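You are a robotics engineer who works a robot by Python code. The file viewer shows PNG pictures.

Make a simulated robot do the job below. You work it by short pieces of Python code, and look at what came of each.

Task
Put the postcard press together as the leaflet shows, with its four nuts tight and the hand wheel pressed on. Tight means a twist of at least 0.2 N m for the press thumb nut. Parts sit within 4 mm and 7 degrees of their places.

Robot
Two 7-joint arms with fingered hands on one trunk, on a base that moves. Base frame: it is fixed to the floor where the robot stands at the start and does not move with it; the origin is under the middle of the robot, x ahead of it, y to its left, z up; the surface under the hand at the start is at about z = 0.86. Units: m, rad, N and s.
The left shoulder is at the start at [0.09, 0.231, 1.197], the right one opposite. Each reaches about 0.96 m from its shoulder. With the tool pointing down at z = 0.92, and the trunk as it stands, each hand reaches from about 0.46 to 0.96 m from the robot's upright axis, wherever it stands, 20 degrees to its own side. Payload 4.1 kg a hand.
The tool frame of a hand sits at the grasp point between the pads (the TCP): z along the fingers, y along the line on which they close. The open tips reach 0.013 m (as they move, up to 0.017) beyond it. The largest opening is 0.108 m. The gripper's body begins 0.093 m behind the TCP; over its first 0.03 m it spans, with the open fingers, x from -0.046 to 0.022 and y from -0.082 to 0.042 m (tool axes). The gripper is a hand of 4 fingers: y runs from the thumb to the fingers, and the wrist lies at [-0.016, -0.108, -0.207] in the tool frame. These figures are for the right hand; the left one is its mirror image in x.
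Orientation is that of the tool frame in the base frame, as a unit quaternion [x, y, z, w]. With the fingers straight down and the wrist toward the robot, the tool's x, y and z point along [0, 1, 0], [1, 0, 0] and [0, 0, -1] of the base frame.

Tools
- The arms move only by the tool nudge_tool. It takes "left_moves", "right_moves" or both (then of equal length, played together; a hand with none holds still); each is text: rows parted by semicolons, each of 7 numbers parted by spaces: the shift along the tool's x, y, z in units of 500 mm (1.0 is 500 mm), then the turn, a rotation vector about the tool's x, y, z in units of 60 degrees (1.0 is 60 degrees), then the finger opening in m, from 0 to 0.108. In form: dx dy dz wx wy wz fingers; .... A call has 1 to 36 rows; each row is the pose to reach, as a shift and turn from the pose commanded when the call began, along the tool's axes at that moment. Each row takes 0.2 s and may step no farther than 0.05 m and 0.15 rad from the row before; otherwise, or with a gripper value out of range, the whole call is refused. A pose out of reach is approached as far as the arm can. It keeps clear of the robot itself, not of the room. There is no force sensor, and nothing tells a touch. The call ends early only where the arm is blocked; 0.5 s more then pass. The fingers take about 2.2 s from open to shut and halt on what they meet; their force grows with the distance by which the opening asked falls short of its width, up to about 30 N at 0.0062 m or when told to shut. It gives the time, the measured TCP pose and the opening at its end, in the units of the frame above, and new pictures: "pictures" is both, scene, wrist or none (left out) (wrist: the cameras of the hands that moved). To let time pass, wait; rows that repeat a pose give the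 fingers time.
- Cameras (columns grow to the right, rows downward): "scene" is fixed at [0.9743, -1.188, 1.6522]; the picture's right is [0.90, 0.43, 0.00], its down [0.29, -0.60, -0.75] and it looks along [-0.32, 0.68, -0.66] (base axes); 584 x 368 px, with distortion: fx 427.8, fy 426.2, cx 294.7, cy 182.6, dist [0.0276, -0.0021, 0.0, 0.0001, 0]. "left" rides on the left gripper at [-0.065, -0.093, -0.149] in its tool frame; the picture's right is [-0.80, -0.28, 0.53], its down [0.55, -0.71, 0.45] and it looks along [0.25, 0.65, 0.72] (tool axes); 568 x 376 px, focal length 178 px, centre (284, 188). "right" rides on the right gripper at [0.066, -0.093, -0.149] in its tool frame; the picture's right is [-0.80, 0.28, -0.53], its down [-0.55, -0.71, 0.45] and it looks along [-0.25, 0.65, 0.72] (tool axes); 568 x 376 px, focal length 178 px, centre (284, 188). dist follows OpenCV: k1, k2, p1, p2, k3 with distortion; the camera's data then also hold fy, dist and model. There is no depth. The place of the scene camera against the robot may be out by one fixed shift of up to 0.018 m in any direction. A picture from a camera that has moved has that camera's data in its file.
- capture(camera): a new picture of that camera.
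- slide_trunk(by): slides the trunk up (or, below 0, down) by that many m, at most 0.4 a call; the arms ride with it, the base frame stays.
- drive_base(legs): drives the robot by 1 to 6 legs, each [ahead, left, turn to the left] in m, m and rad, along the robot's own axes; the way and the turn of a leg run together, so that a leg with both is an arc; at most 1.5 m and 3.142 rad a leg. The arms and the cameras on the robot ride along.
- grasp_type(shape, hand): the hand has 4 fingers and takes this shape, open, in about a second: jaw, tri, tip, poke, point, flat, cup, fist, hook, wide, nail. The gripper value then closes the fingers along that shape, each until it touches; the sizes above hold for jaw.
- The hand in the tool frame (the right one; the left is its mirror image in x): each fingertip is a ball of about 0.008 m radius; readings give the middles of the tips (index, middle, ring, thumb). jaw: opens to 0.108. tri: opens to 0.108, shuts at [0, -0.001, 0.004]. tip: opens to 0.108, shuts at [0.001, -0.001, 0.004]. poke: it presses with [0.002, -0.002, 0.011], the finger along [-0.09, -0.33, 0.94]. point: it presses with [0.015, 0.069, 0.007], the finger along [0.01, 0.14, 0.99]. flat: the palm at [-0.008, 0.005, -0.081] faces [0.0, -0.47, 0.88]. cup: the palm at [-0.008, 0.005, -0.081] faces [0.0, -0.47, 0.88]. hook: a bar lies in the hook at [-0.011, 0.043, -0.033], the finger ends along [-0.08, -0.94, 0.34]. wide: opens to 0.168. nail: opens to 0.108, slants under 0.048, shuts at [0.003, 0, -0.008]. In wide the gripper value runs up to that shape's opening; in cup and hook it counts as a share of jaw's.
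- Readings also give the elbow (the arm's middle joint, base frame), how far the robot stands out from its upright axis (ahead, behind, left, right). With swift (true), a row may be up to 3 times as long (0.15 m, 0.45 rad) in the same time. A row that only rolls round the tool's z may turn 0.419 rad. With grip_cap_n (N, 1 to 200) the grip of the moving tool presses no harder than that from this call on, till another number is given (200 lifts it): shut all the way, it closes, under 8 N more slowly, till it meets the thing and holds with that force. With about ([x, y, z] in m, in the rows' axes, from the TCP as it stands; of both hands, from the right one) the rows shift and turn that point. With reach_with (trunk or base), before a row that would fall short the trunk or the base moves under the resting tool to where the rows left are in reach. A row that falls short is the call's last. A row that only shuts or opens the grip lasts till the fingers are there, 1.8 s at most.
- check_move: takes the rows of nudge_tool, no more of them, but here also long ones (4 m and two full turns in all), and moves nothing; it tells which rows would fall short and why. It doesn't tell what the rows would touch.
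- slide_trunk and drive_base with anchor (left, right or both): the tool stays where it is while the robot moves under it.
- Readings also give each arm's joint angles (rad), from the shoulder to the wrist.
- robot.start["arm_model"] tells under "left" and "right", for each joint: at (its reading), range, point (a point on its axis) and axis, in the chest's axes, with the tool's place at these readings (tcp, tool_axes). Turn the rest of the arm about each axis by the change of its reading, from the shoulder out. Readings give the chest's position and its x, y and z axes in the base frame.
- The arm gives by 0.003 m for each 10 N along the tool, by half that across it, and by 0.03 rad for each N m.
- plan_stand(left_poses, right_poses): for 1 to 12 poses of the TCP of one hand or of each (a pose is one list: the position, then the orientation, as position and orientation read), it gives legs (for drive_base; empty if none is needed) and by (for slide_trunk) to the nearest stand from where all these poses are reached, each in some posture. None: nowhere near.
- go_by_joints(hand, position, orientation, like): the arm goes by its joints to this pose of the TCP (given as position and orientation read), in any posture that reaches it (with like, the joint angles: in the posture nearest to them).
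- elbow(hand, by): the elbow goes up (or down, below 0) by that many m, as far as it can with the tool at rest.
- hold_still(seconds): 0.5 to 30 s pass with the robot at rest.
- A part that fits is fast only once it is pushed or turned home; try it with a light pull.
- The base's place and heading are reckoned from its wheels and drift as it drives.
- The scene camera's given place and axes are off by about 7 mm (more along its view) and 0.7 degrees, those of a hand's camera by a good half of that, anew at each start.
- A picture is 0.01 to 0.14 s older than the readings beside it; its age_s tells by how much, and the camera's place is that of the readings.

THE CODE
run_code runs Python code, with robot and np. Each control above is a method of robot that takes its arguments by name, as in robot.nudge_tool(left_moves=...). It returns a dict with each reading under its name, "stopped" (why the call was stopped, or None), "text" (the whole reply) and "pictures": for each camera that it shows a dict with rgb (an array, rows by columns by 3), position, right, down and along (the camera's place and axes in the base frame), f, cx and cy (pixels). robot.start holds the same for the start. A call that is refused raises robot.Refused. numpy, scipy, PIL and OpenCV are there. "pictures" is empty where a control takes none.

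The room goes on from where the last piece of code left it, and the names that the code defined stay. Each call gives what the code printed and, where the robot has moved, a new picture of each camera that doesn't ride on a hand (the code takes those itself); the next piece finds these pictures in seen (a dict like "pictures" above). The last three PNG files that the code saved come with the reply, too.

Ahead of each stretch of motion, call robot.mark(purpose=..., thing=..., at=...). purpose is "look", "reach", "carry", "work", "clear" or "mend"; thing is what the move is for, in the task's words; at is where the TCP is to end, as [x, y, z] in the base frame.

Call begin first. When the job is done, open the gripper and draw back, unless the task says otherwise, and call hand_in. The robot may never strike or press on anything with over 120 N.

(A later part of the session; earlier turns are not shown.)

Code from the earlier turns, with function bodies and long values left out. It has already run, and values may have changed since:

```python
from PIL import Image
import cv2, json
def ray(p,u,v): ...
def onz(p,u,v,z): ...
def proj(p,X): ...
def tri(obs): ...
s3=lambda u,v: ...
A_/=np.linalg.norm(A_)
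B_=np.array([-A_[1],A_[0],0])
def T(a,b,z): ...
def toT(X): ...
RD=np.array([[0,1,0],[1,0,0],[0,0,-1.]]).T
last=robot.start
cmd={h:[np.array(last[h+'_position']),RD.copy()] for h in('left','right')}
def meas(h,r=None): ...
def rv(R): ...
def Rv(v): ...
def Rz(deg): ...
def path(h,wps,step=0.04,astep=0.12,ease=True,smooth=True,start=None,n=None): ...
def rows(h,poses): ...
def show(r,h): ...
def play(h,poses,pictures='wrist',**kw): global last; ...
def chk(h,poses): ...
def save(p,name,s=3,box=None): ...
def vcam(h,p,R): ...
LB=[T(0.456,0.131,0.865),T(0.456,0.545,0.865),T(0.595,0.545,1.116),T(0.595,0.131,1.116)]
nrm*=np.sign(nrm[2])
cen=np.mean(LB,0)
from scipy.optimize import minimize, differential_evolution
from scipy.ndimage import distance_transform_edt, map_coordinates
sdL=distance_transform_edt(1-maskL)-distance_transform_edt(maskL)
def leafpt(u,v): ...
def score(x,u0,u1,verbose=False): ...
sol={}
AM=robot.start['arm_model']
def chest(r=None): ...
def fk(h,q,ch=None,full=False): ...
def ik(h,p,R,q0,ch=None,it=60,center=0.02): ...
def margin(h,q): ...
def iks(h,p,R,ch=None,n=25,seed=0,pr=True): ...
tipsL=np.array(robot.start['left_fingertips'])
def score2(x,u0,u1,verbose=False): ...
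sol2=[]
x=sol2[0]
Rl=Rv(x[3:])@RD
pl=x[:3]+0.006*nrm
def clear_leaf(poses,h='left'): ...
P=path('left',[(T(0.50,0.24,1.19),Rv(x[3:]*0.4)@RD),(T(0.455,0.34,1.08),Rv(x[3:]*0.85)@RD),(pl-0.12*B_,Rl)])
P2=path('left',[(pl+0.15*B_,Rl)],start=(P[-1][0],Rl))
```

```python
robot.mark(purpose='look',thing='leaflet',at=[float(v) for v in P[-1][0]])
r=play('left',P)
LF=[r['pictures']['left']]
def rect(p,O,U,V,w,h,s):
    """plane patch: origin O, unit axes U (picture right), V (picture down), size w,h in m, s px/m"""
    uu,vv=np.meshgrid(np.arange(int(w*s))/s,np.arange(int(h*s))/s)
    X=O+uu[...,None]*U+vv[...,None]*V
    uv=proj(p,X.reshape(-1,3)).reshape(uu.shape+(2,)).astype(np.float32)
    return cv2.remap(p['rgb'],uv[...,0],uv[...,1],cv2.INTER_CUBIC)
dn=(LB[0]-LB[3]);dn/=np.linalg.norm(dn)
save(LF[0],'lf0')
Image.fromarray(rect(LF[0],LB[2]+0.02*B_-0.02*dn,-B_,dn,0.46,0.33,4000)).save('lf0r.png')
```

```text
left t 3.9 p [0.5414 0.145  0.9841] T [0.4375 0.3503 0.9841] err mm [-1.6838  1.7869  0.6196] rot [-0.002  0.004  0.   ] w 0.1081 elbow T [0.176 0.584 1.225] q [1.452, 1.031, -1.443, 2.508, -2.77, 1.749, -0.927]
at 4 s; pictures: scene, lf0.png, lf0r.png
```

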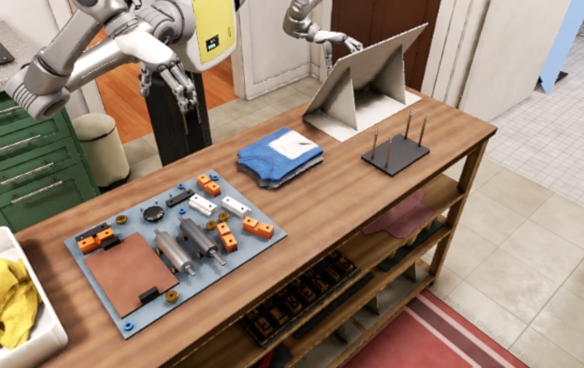

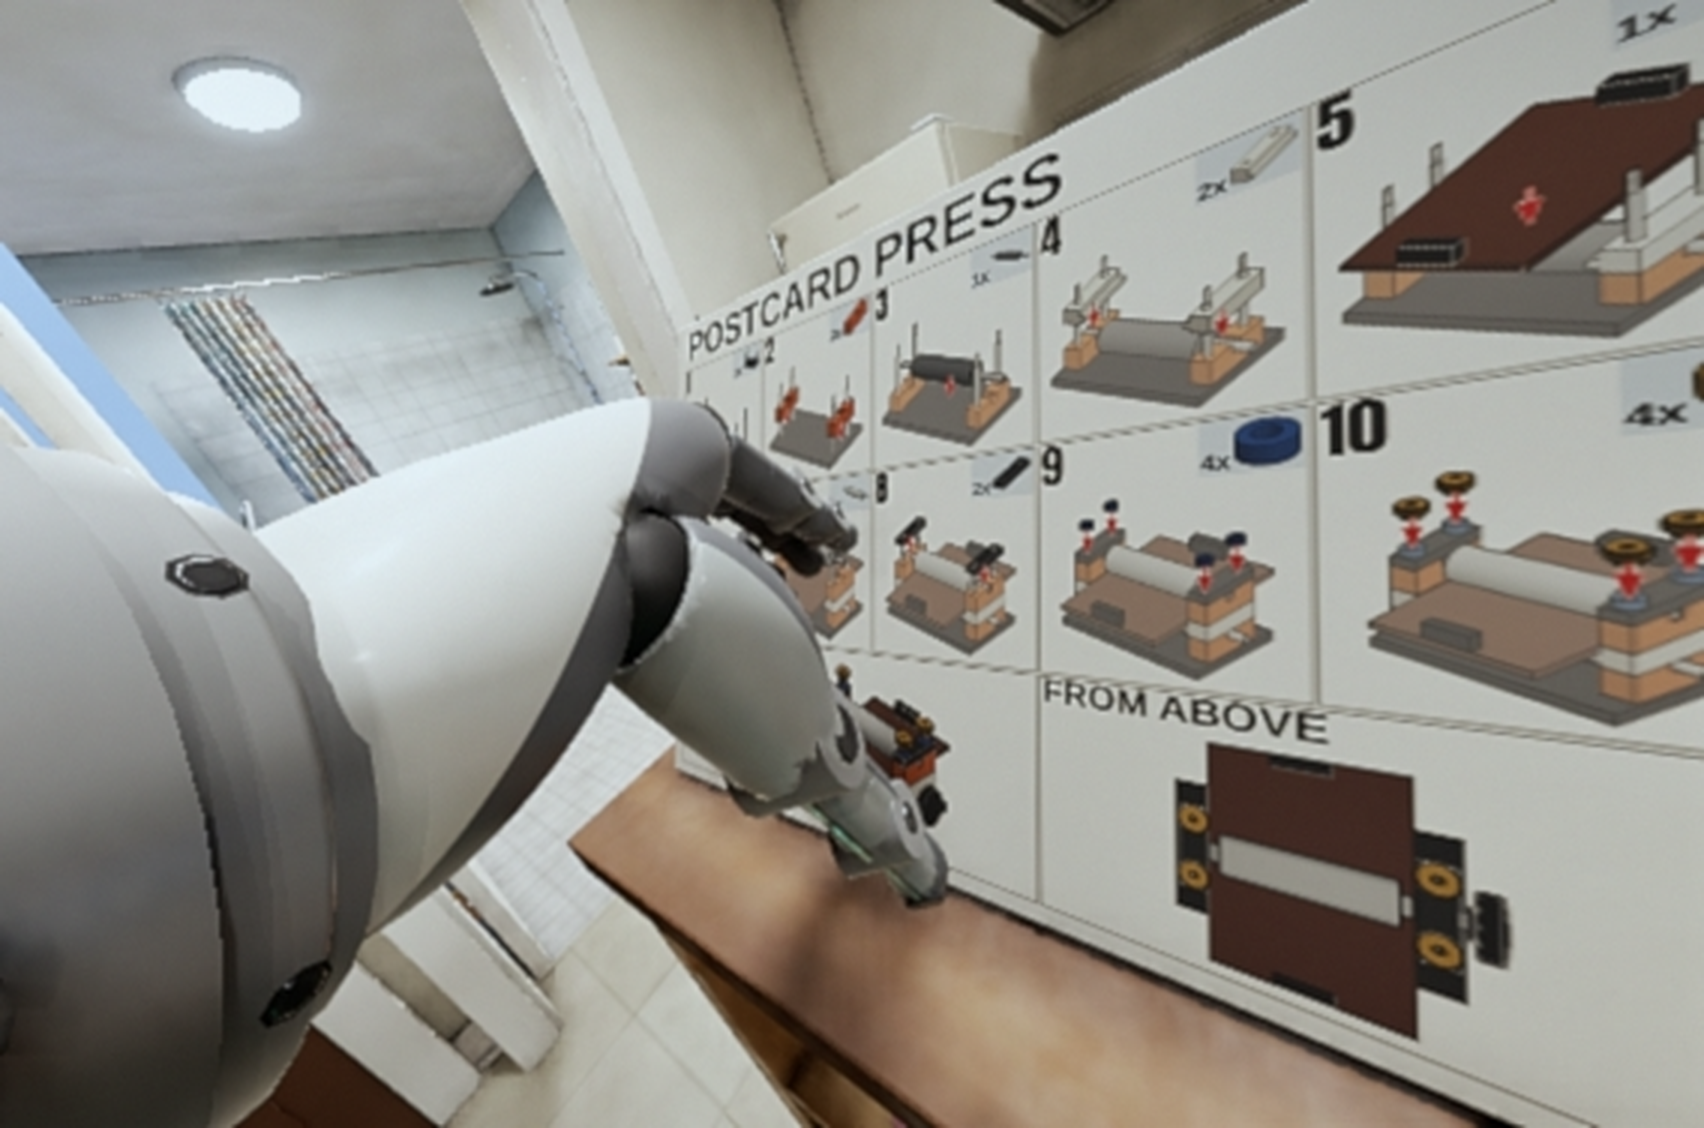

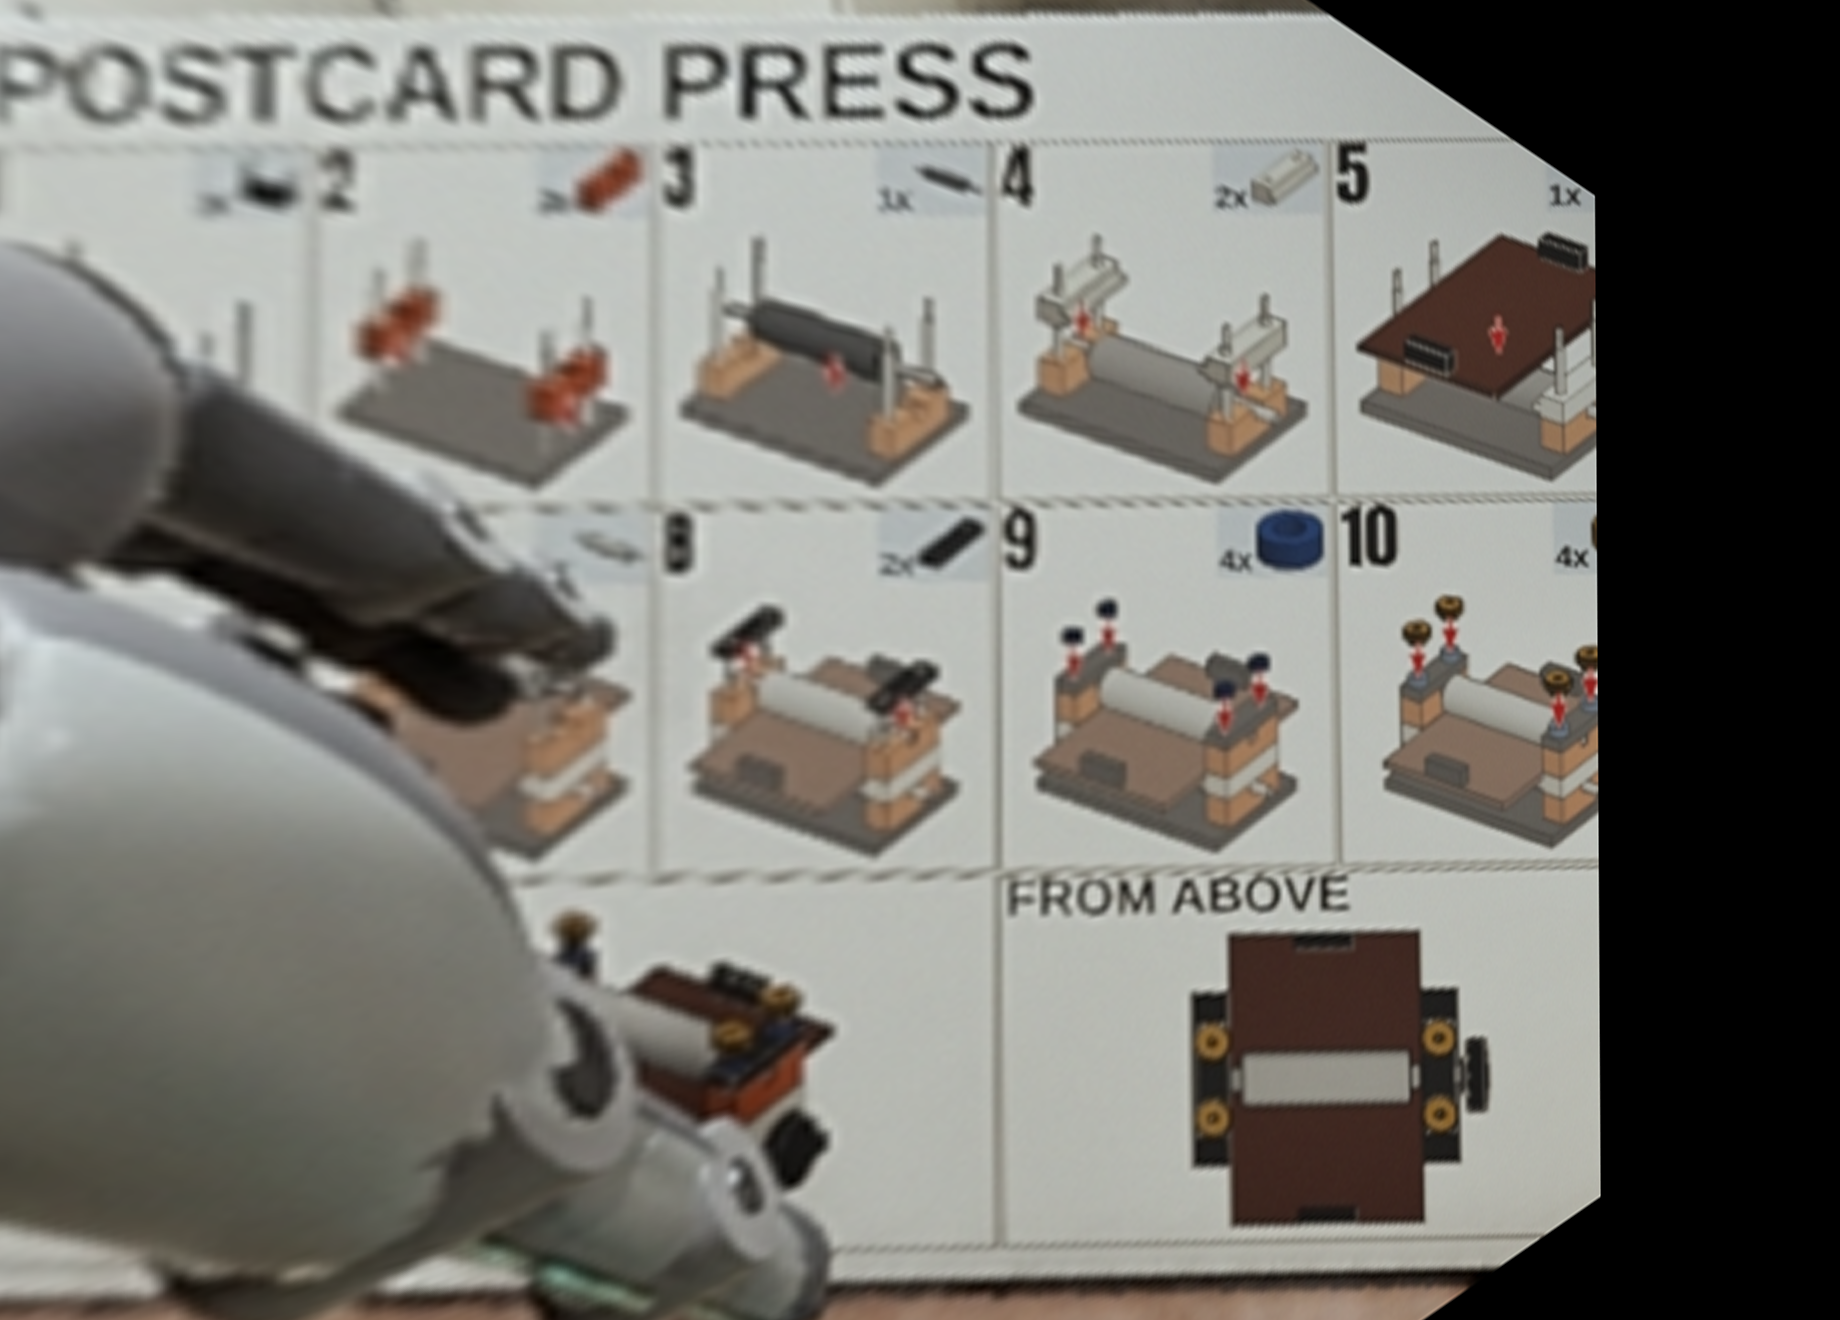

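```python
robot.mark(purpose='look',thing='leaflet',at=[float(v) for v in pl+0.12*B_])
r=play('left',path('left',[(pl-0.005*B_,Rl)])); LF.append(r['pictures']['left'])
r=play('left',path('left',[(pl+0.12*B_+0.003*nrm,Rl)])); LF.append(r['pictures']['left'])
for i in(1,2):
    Image.fromarray(rect(LF[i],LB[2]+0.06*B_-0.02*dn,-B_,dn,0.36,0.33,4500)).save(f'lf{i}r.png')
```

```text
left t 5.4 p [0.5883 0.2504 0.9845] T [0.4381 0.4657 0.9845] err mm [-0.9985  1.8816  1.0196] rot [-0.002  0.004  0.   ] w 0.1081 elbow T [0.05  0.624 1.257] q [1.41, 1.377, -1.508, 2.409, -2.84, 1.306, -1.011]  
left t 7.3 p [0.6368 0.3664 0.9853] T [0.4359 0.5914 0.9853] err mm [-0.3288  2.3647  0.3663] rot [-0.002  0.004  0.   ] w 0.1081 elbow T [-0.033  0.627  1.27 ] q [1.358, 1.592, -1.531, 2.168, -2.848, 0.855, -1.107]
at 7 s; pictures: scene, lf1r.png, lf2r.png
```

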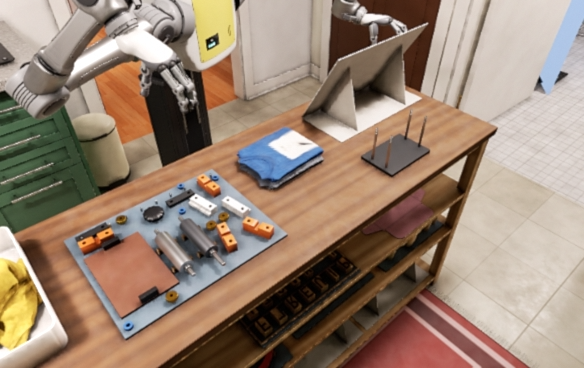

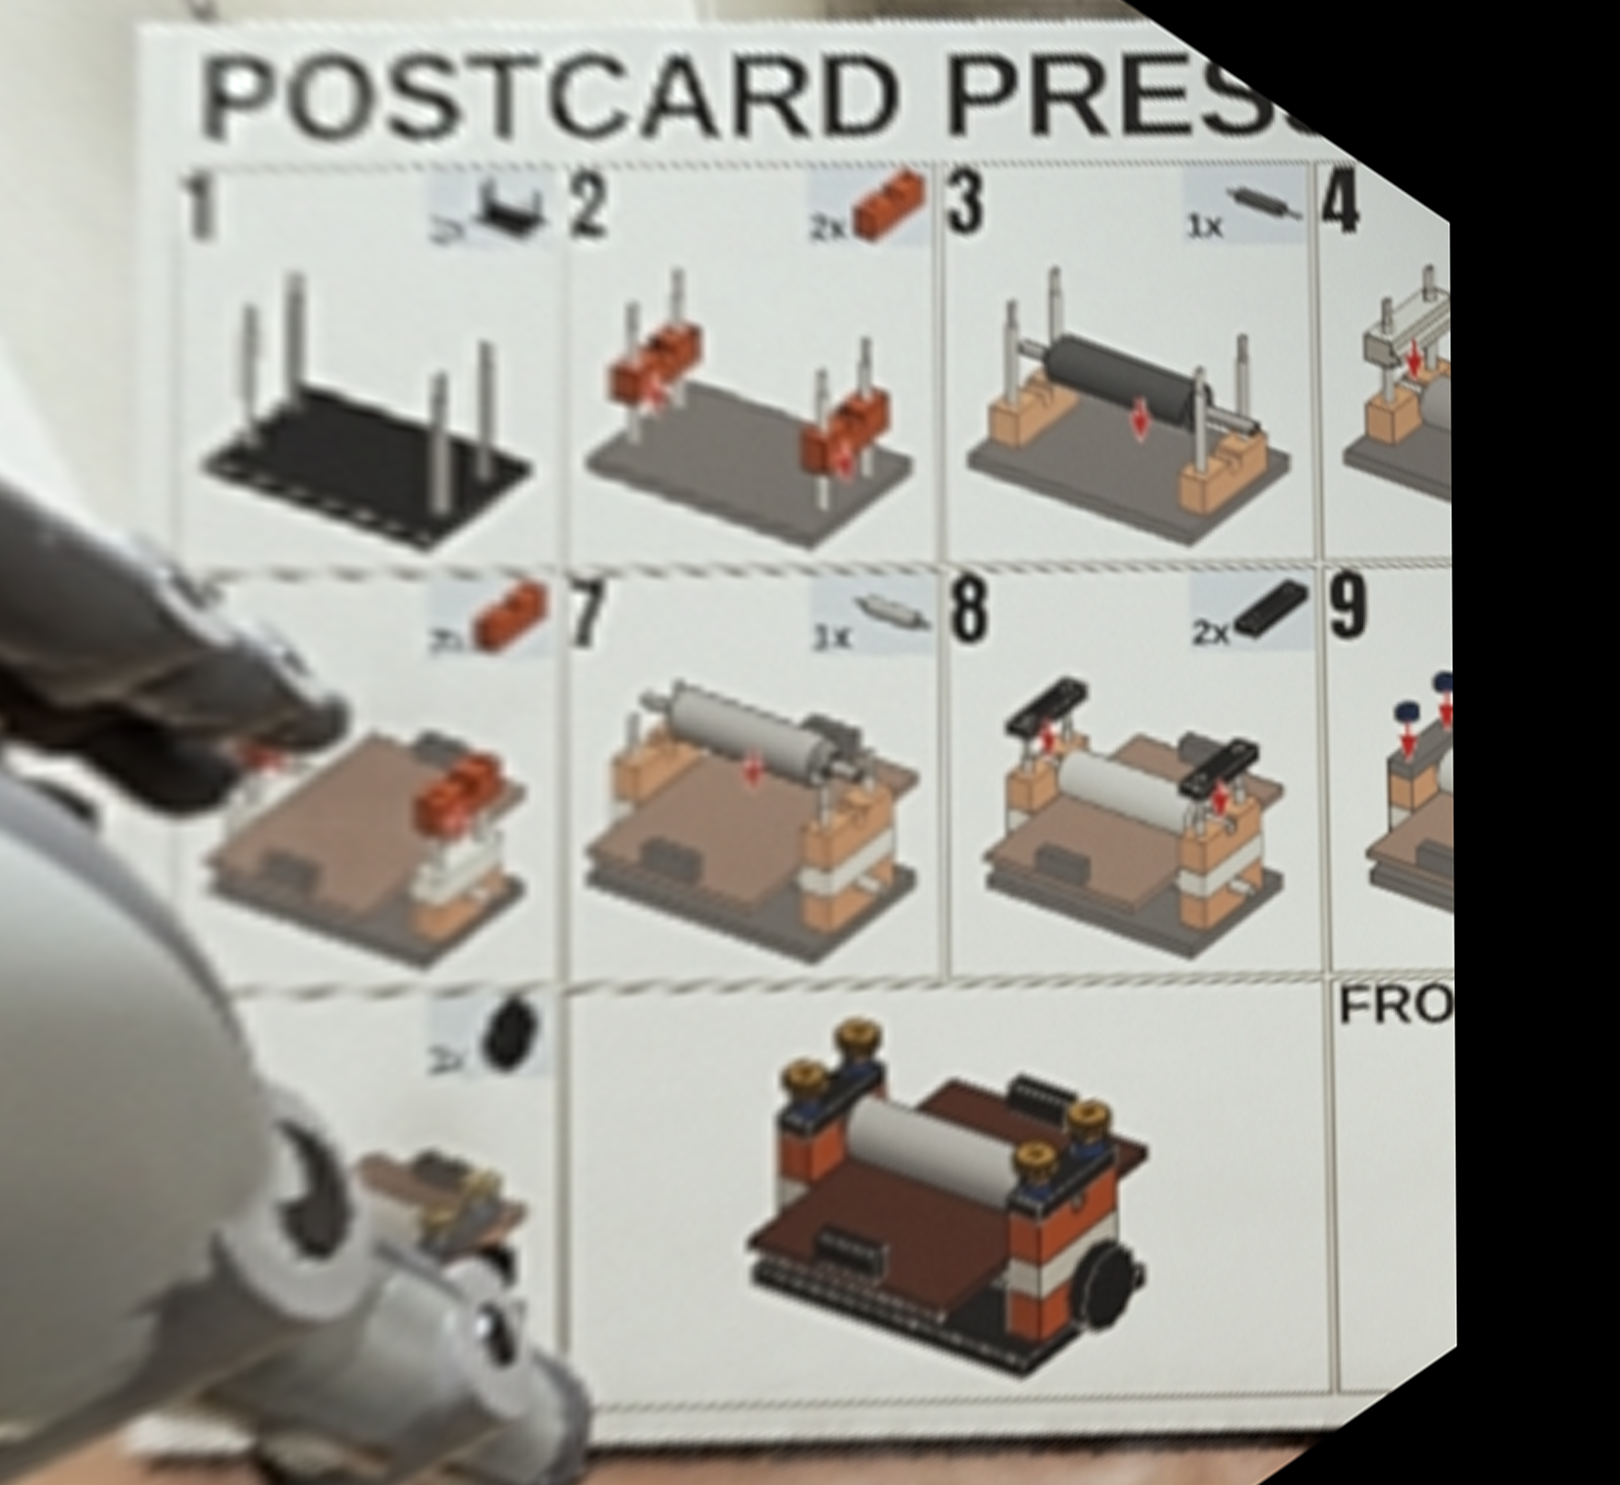

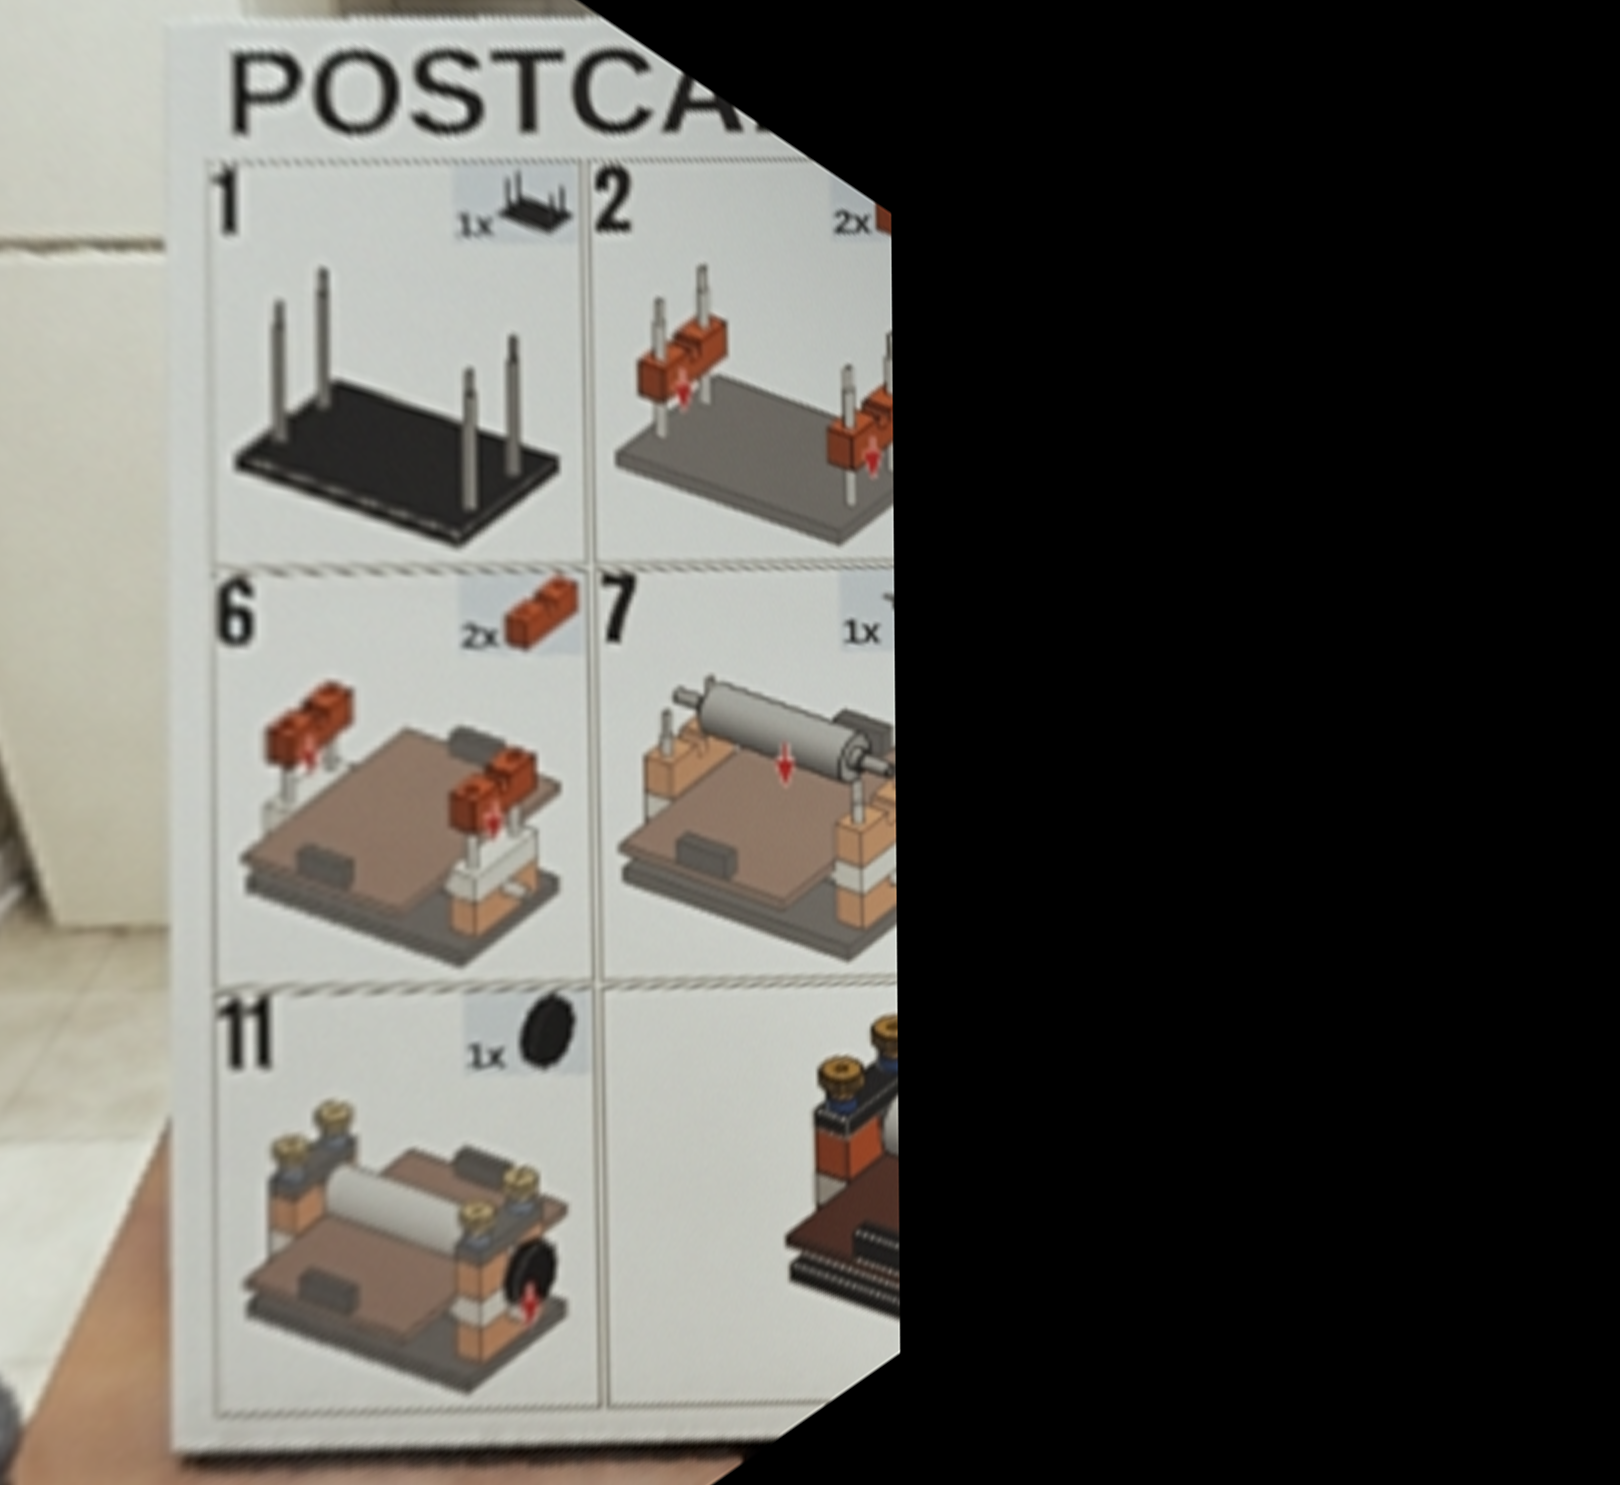

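```python
O=LB[2]+0.02*B_-0.02*dn
Image.fromarray(rect(LF[0],O-B_*0.245+dn*0.033,-B_,dn,0.16,0.095,11000)).save('z1.png')
Image.fromarray(rect(LF[0],O-B_*0.245+dn*0.125,-B_,dn,0.16,0.19,7000)).save('z2.png')
# average still pictures to cut the grain
def avg(c,n=8):
    ps=[robot.capture(camera=c)['pictures'][c] for i in range(n)]
    p=dict(ps[0]); p['rgb']=np.mean([q['rgb'] for q in ps],0).round().astype(np.uint8); return p
S1=avg('scene'); R1=avg('right')
save(S1,'z3',7,(55,160,295,345))
```

```text
at 7 s; pictures: z1.png, z2.png, z3.png
```

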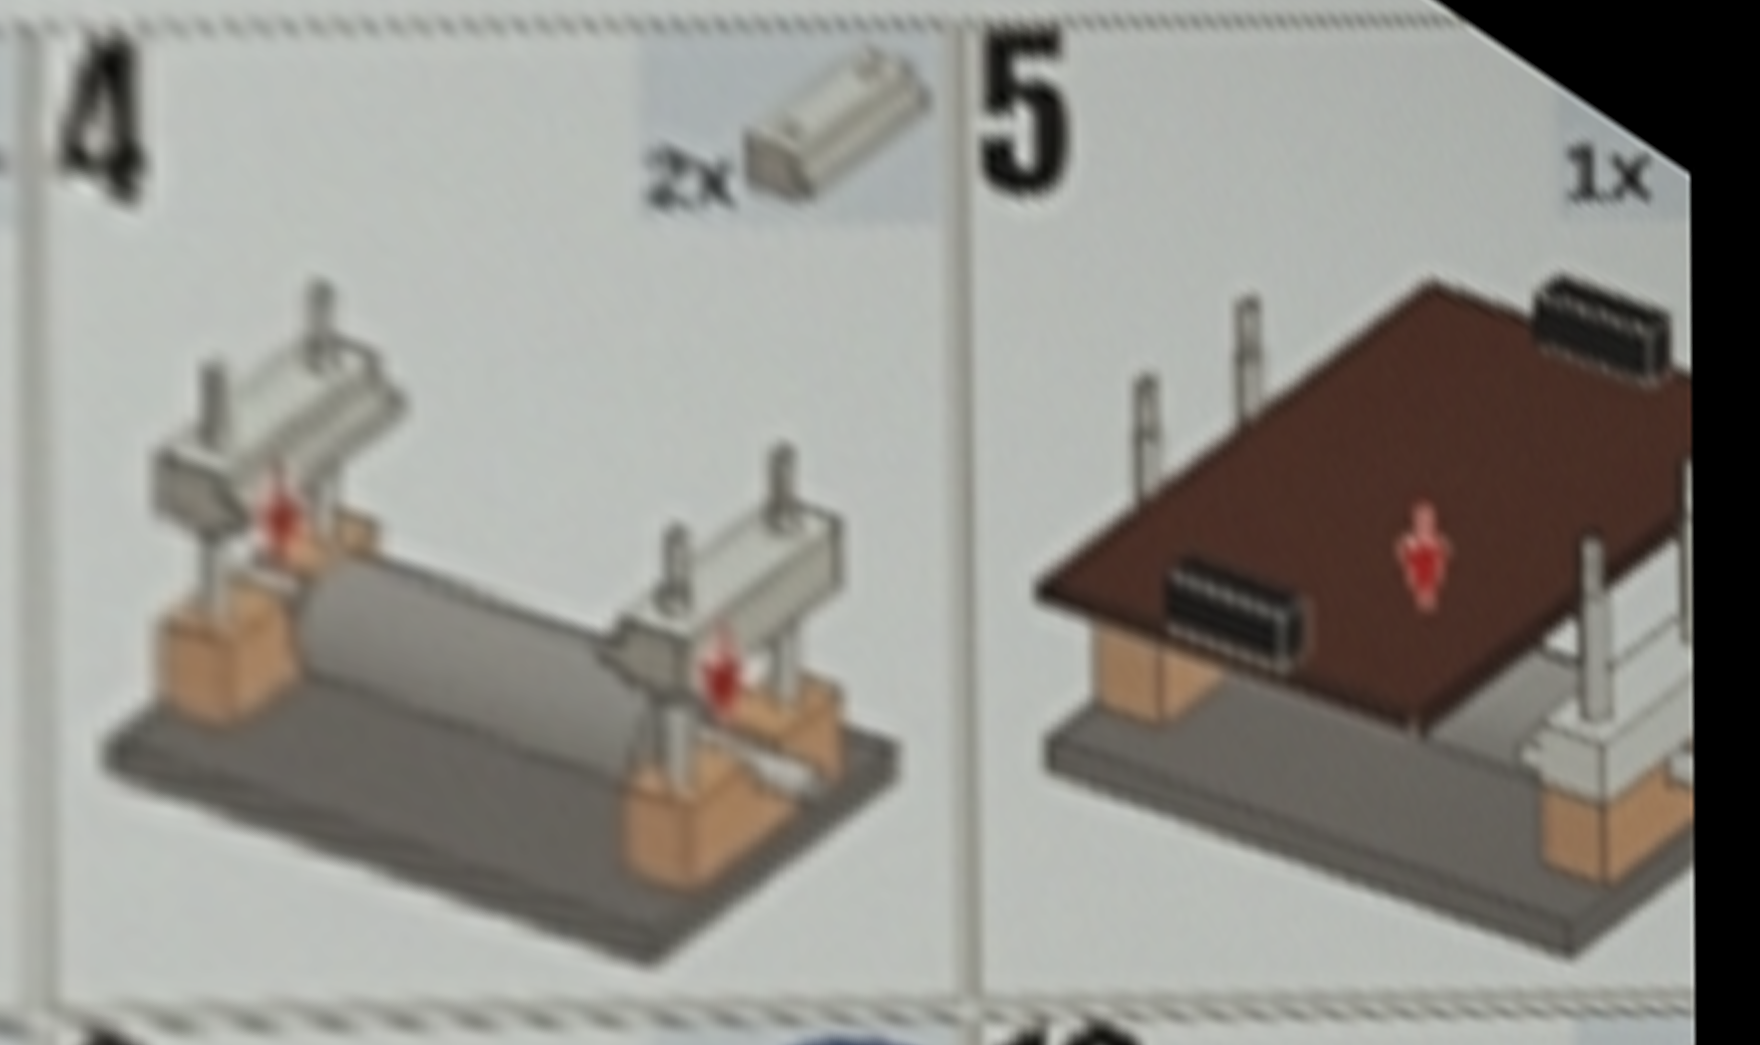

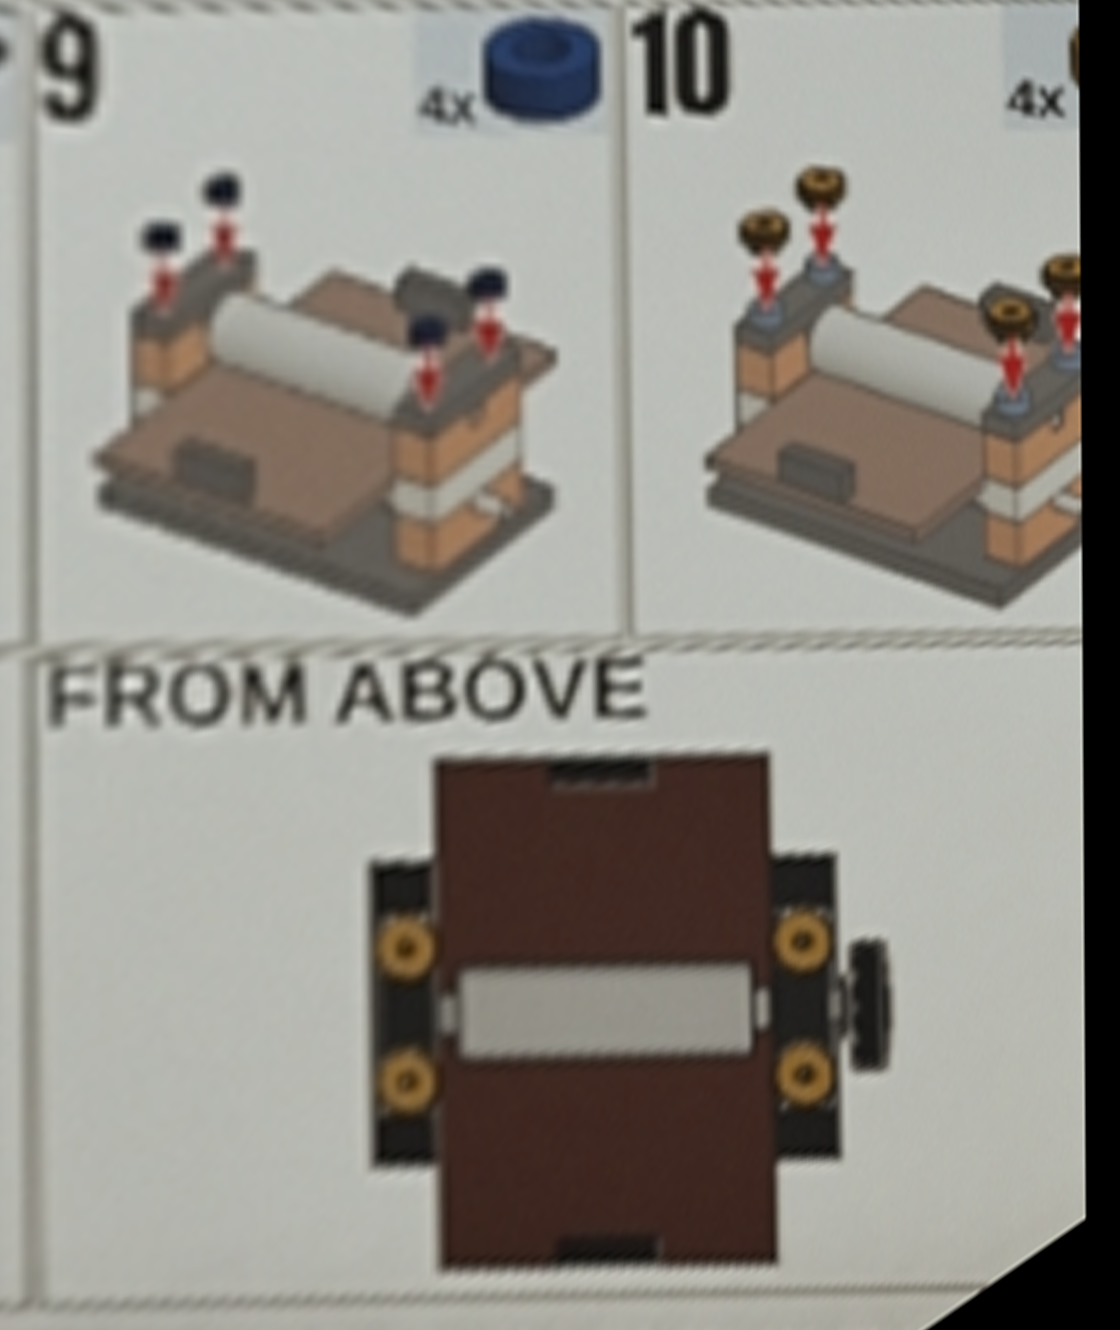

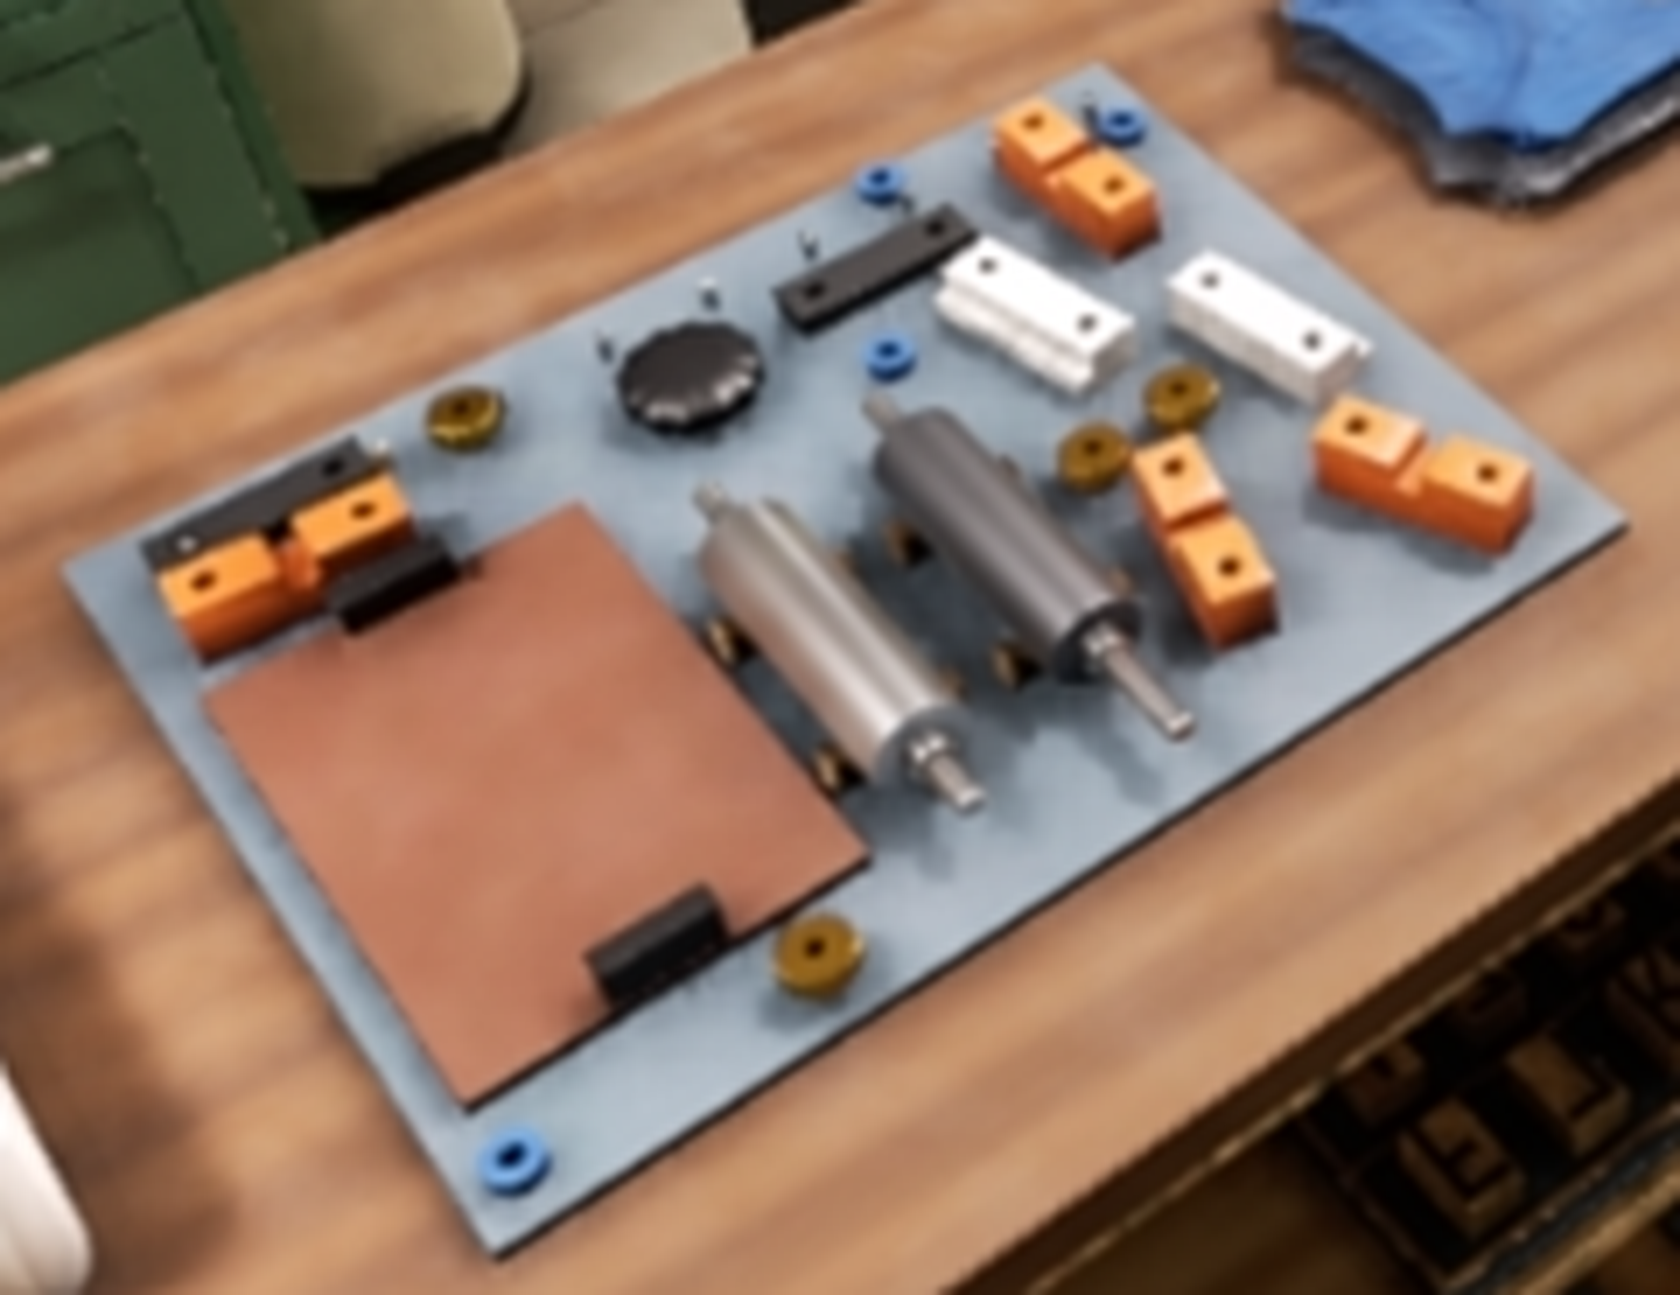

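```python
def topview(p,a0,a1,b0,b1,z,s=3500,grid=0.05,name=None):
    # picture: up = +a, left = +b
    im=rect(p,T(a1,b1,z),-B_,-A_,b1-b0,a1-a0,s).copy()
    if grid:
        for a in np.arange(np.ceil(a0/grid)*grid,a1,grid):
            y=int((a1-a)*s); cv2.line(im,(0,y),(25,y),(255,255,0),1); cv2.putText(im,f'{a:.2f}',(28,y+5),0,0.5,(255,255,0),1)
            for b in np.arange(np.ceil(b0/grid)*grid,b1,grid):
                cv2.drawMarker(im,(int((b1-b)*s),y),(0,255,0),cv2.MARKER_CROSS,8,1)
        for b in np.arange(np.ceil(b0/grid)*grid,b1,grid):
            x=int((b1-b)*s); cv2.line(im,(x,0),(x,20),(255,255,0),1); cv2.putText(im,f'{b:.2f}',(x-20,36),0,0.5,(255,255,0),1)
    if name: Image.fromarray(im).save(name+'.png')
    return im
topview(S1,0.46,0.86,-0.69,-0.22,0.885,name='tS',s=3000)
topview(R1,0.46,0.86,-0.69,-0.22,0.885,name='tR',s=3000)
save(S1,'z3',12,(350,95,440,185))
```

```text
at 7 s; pictures: tS.png, tR.png, z3.png
```

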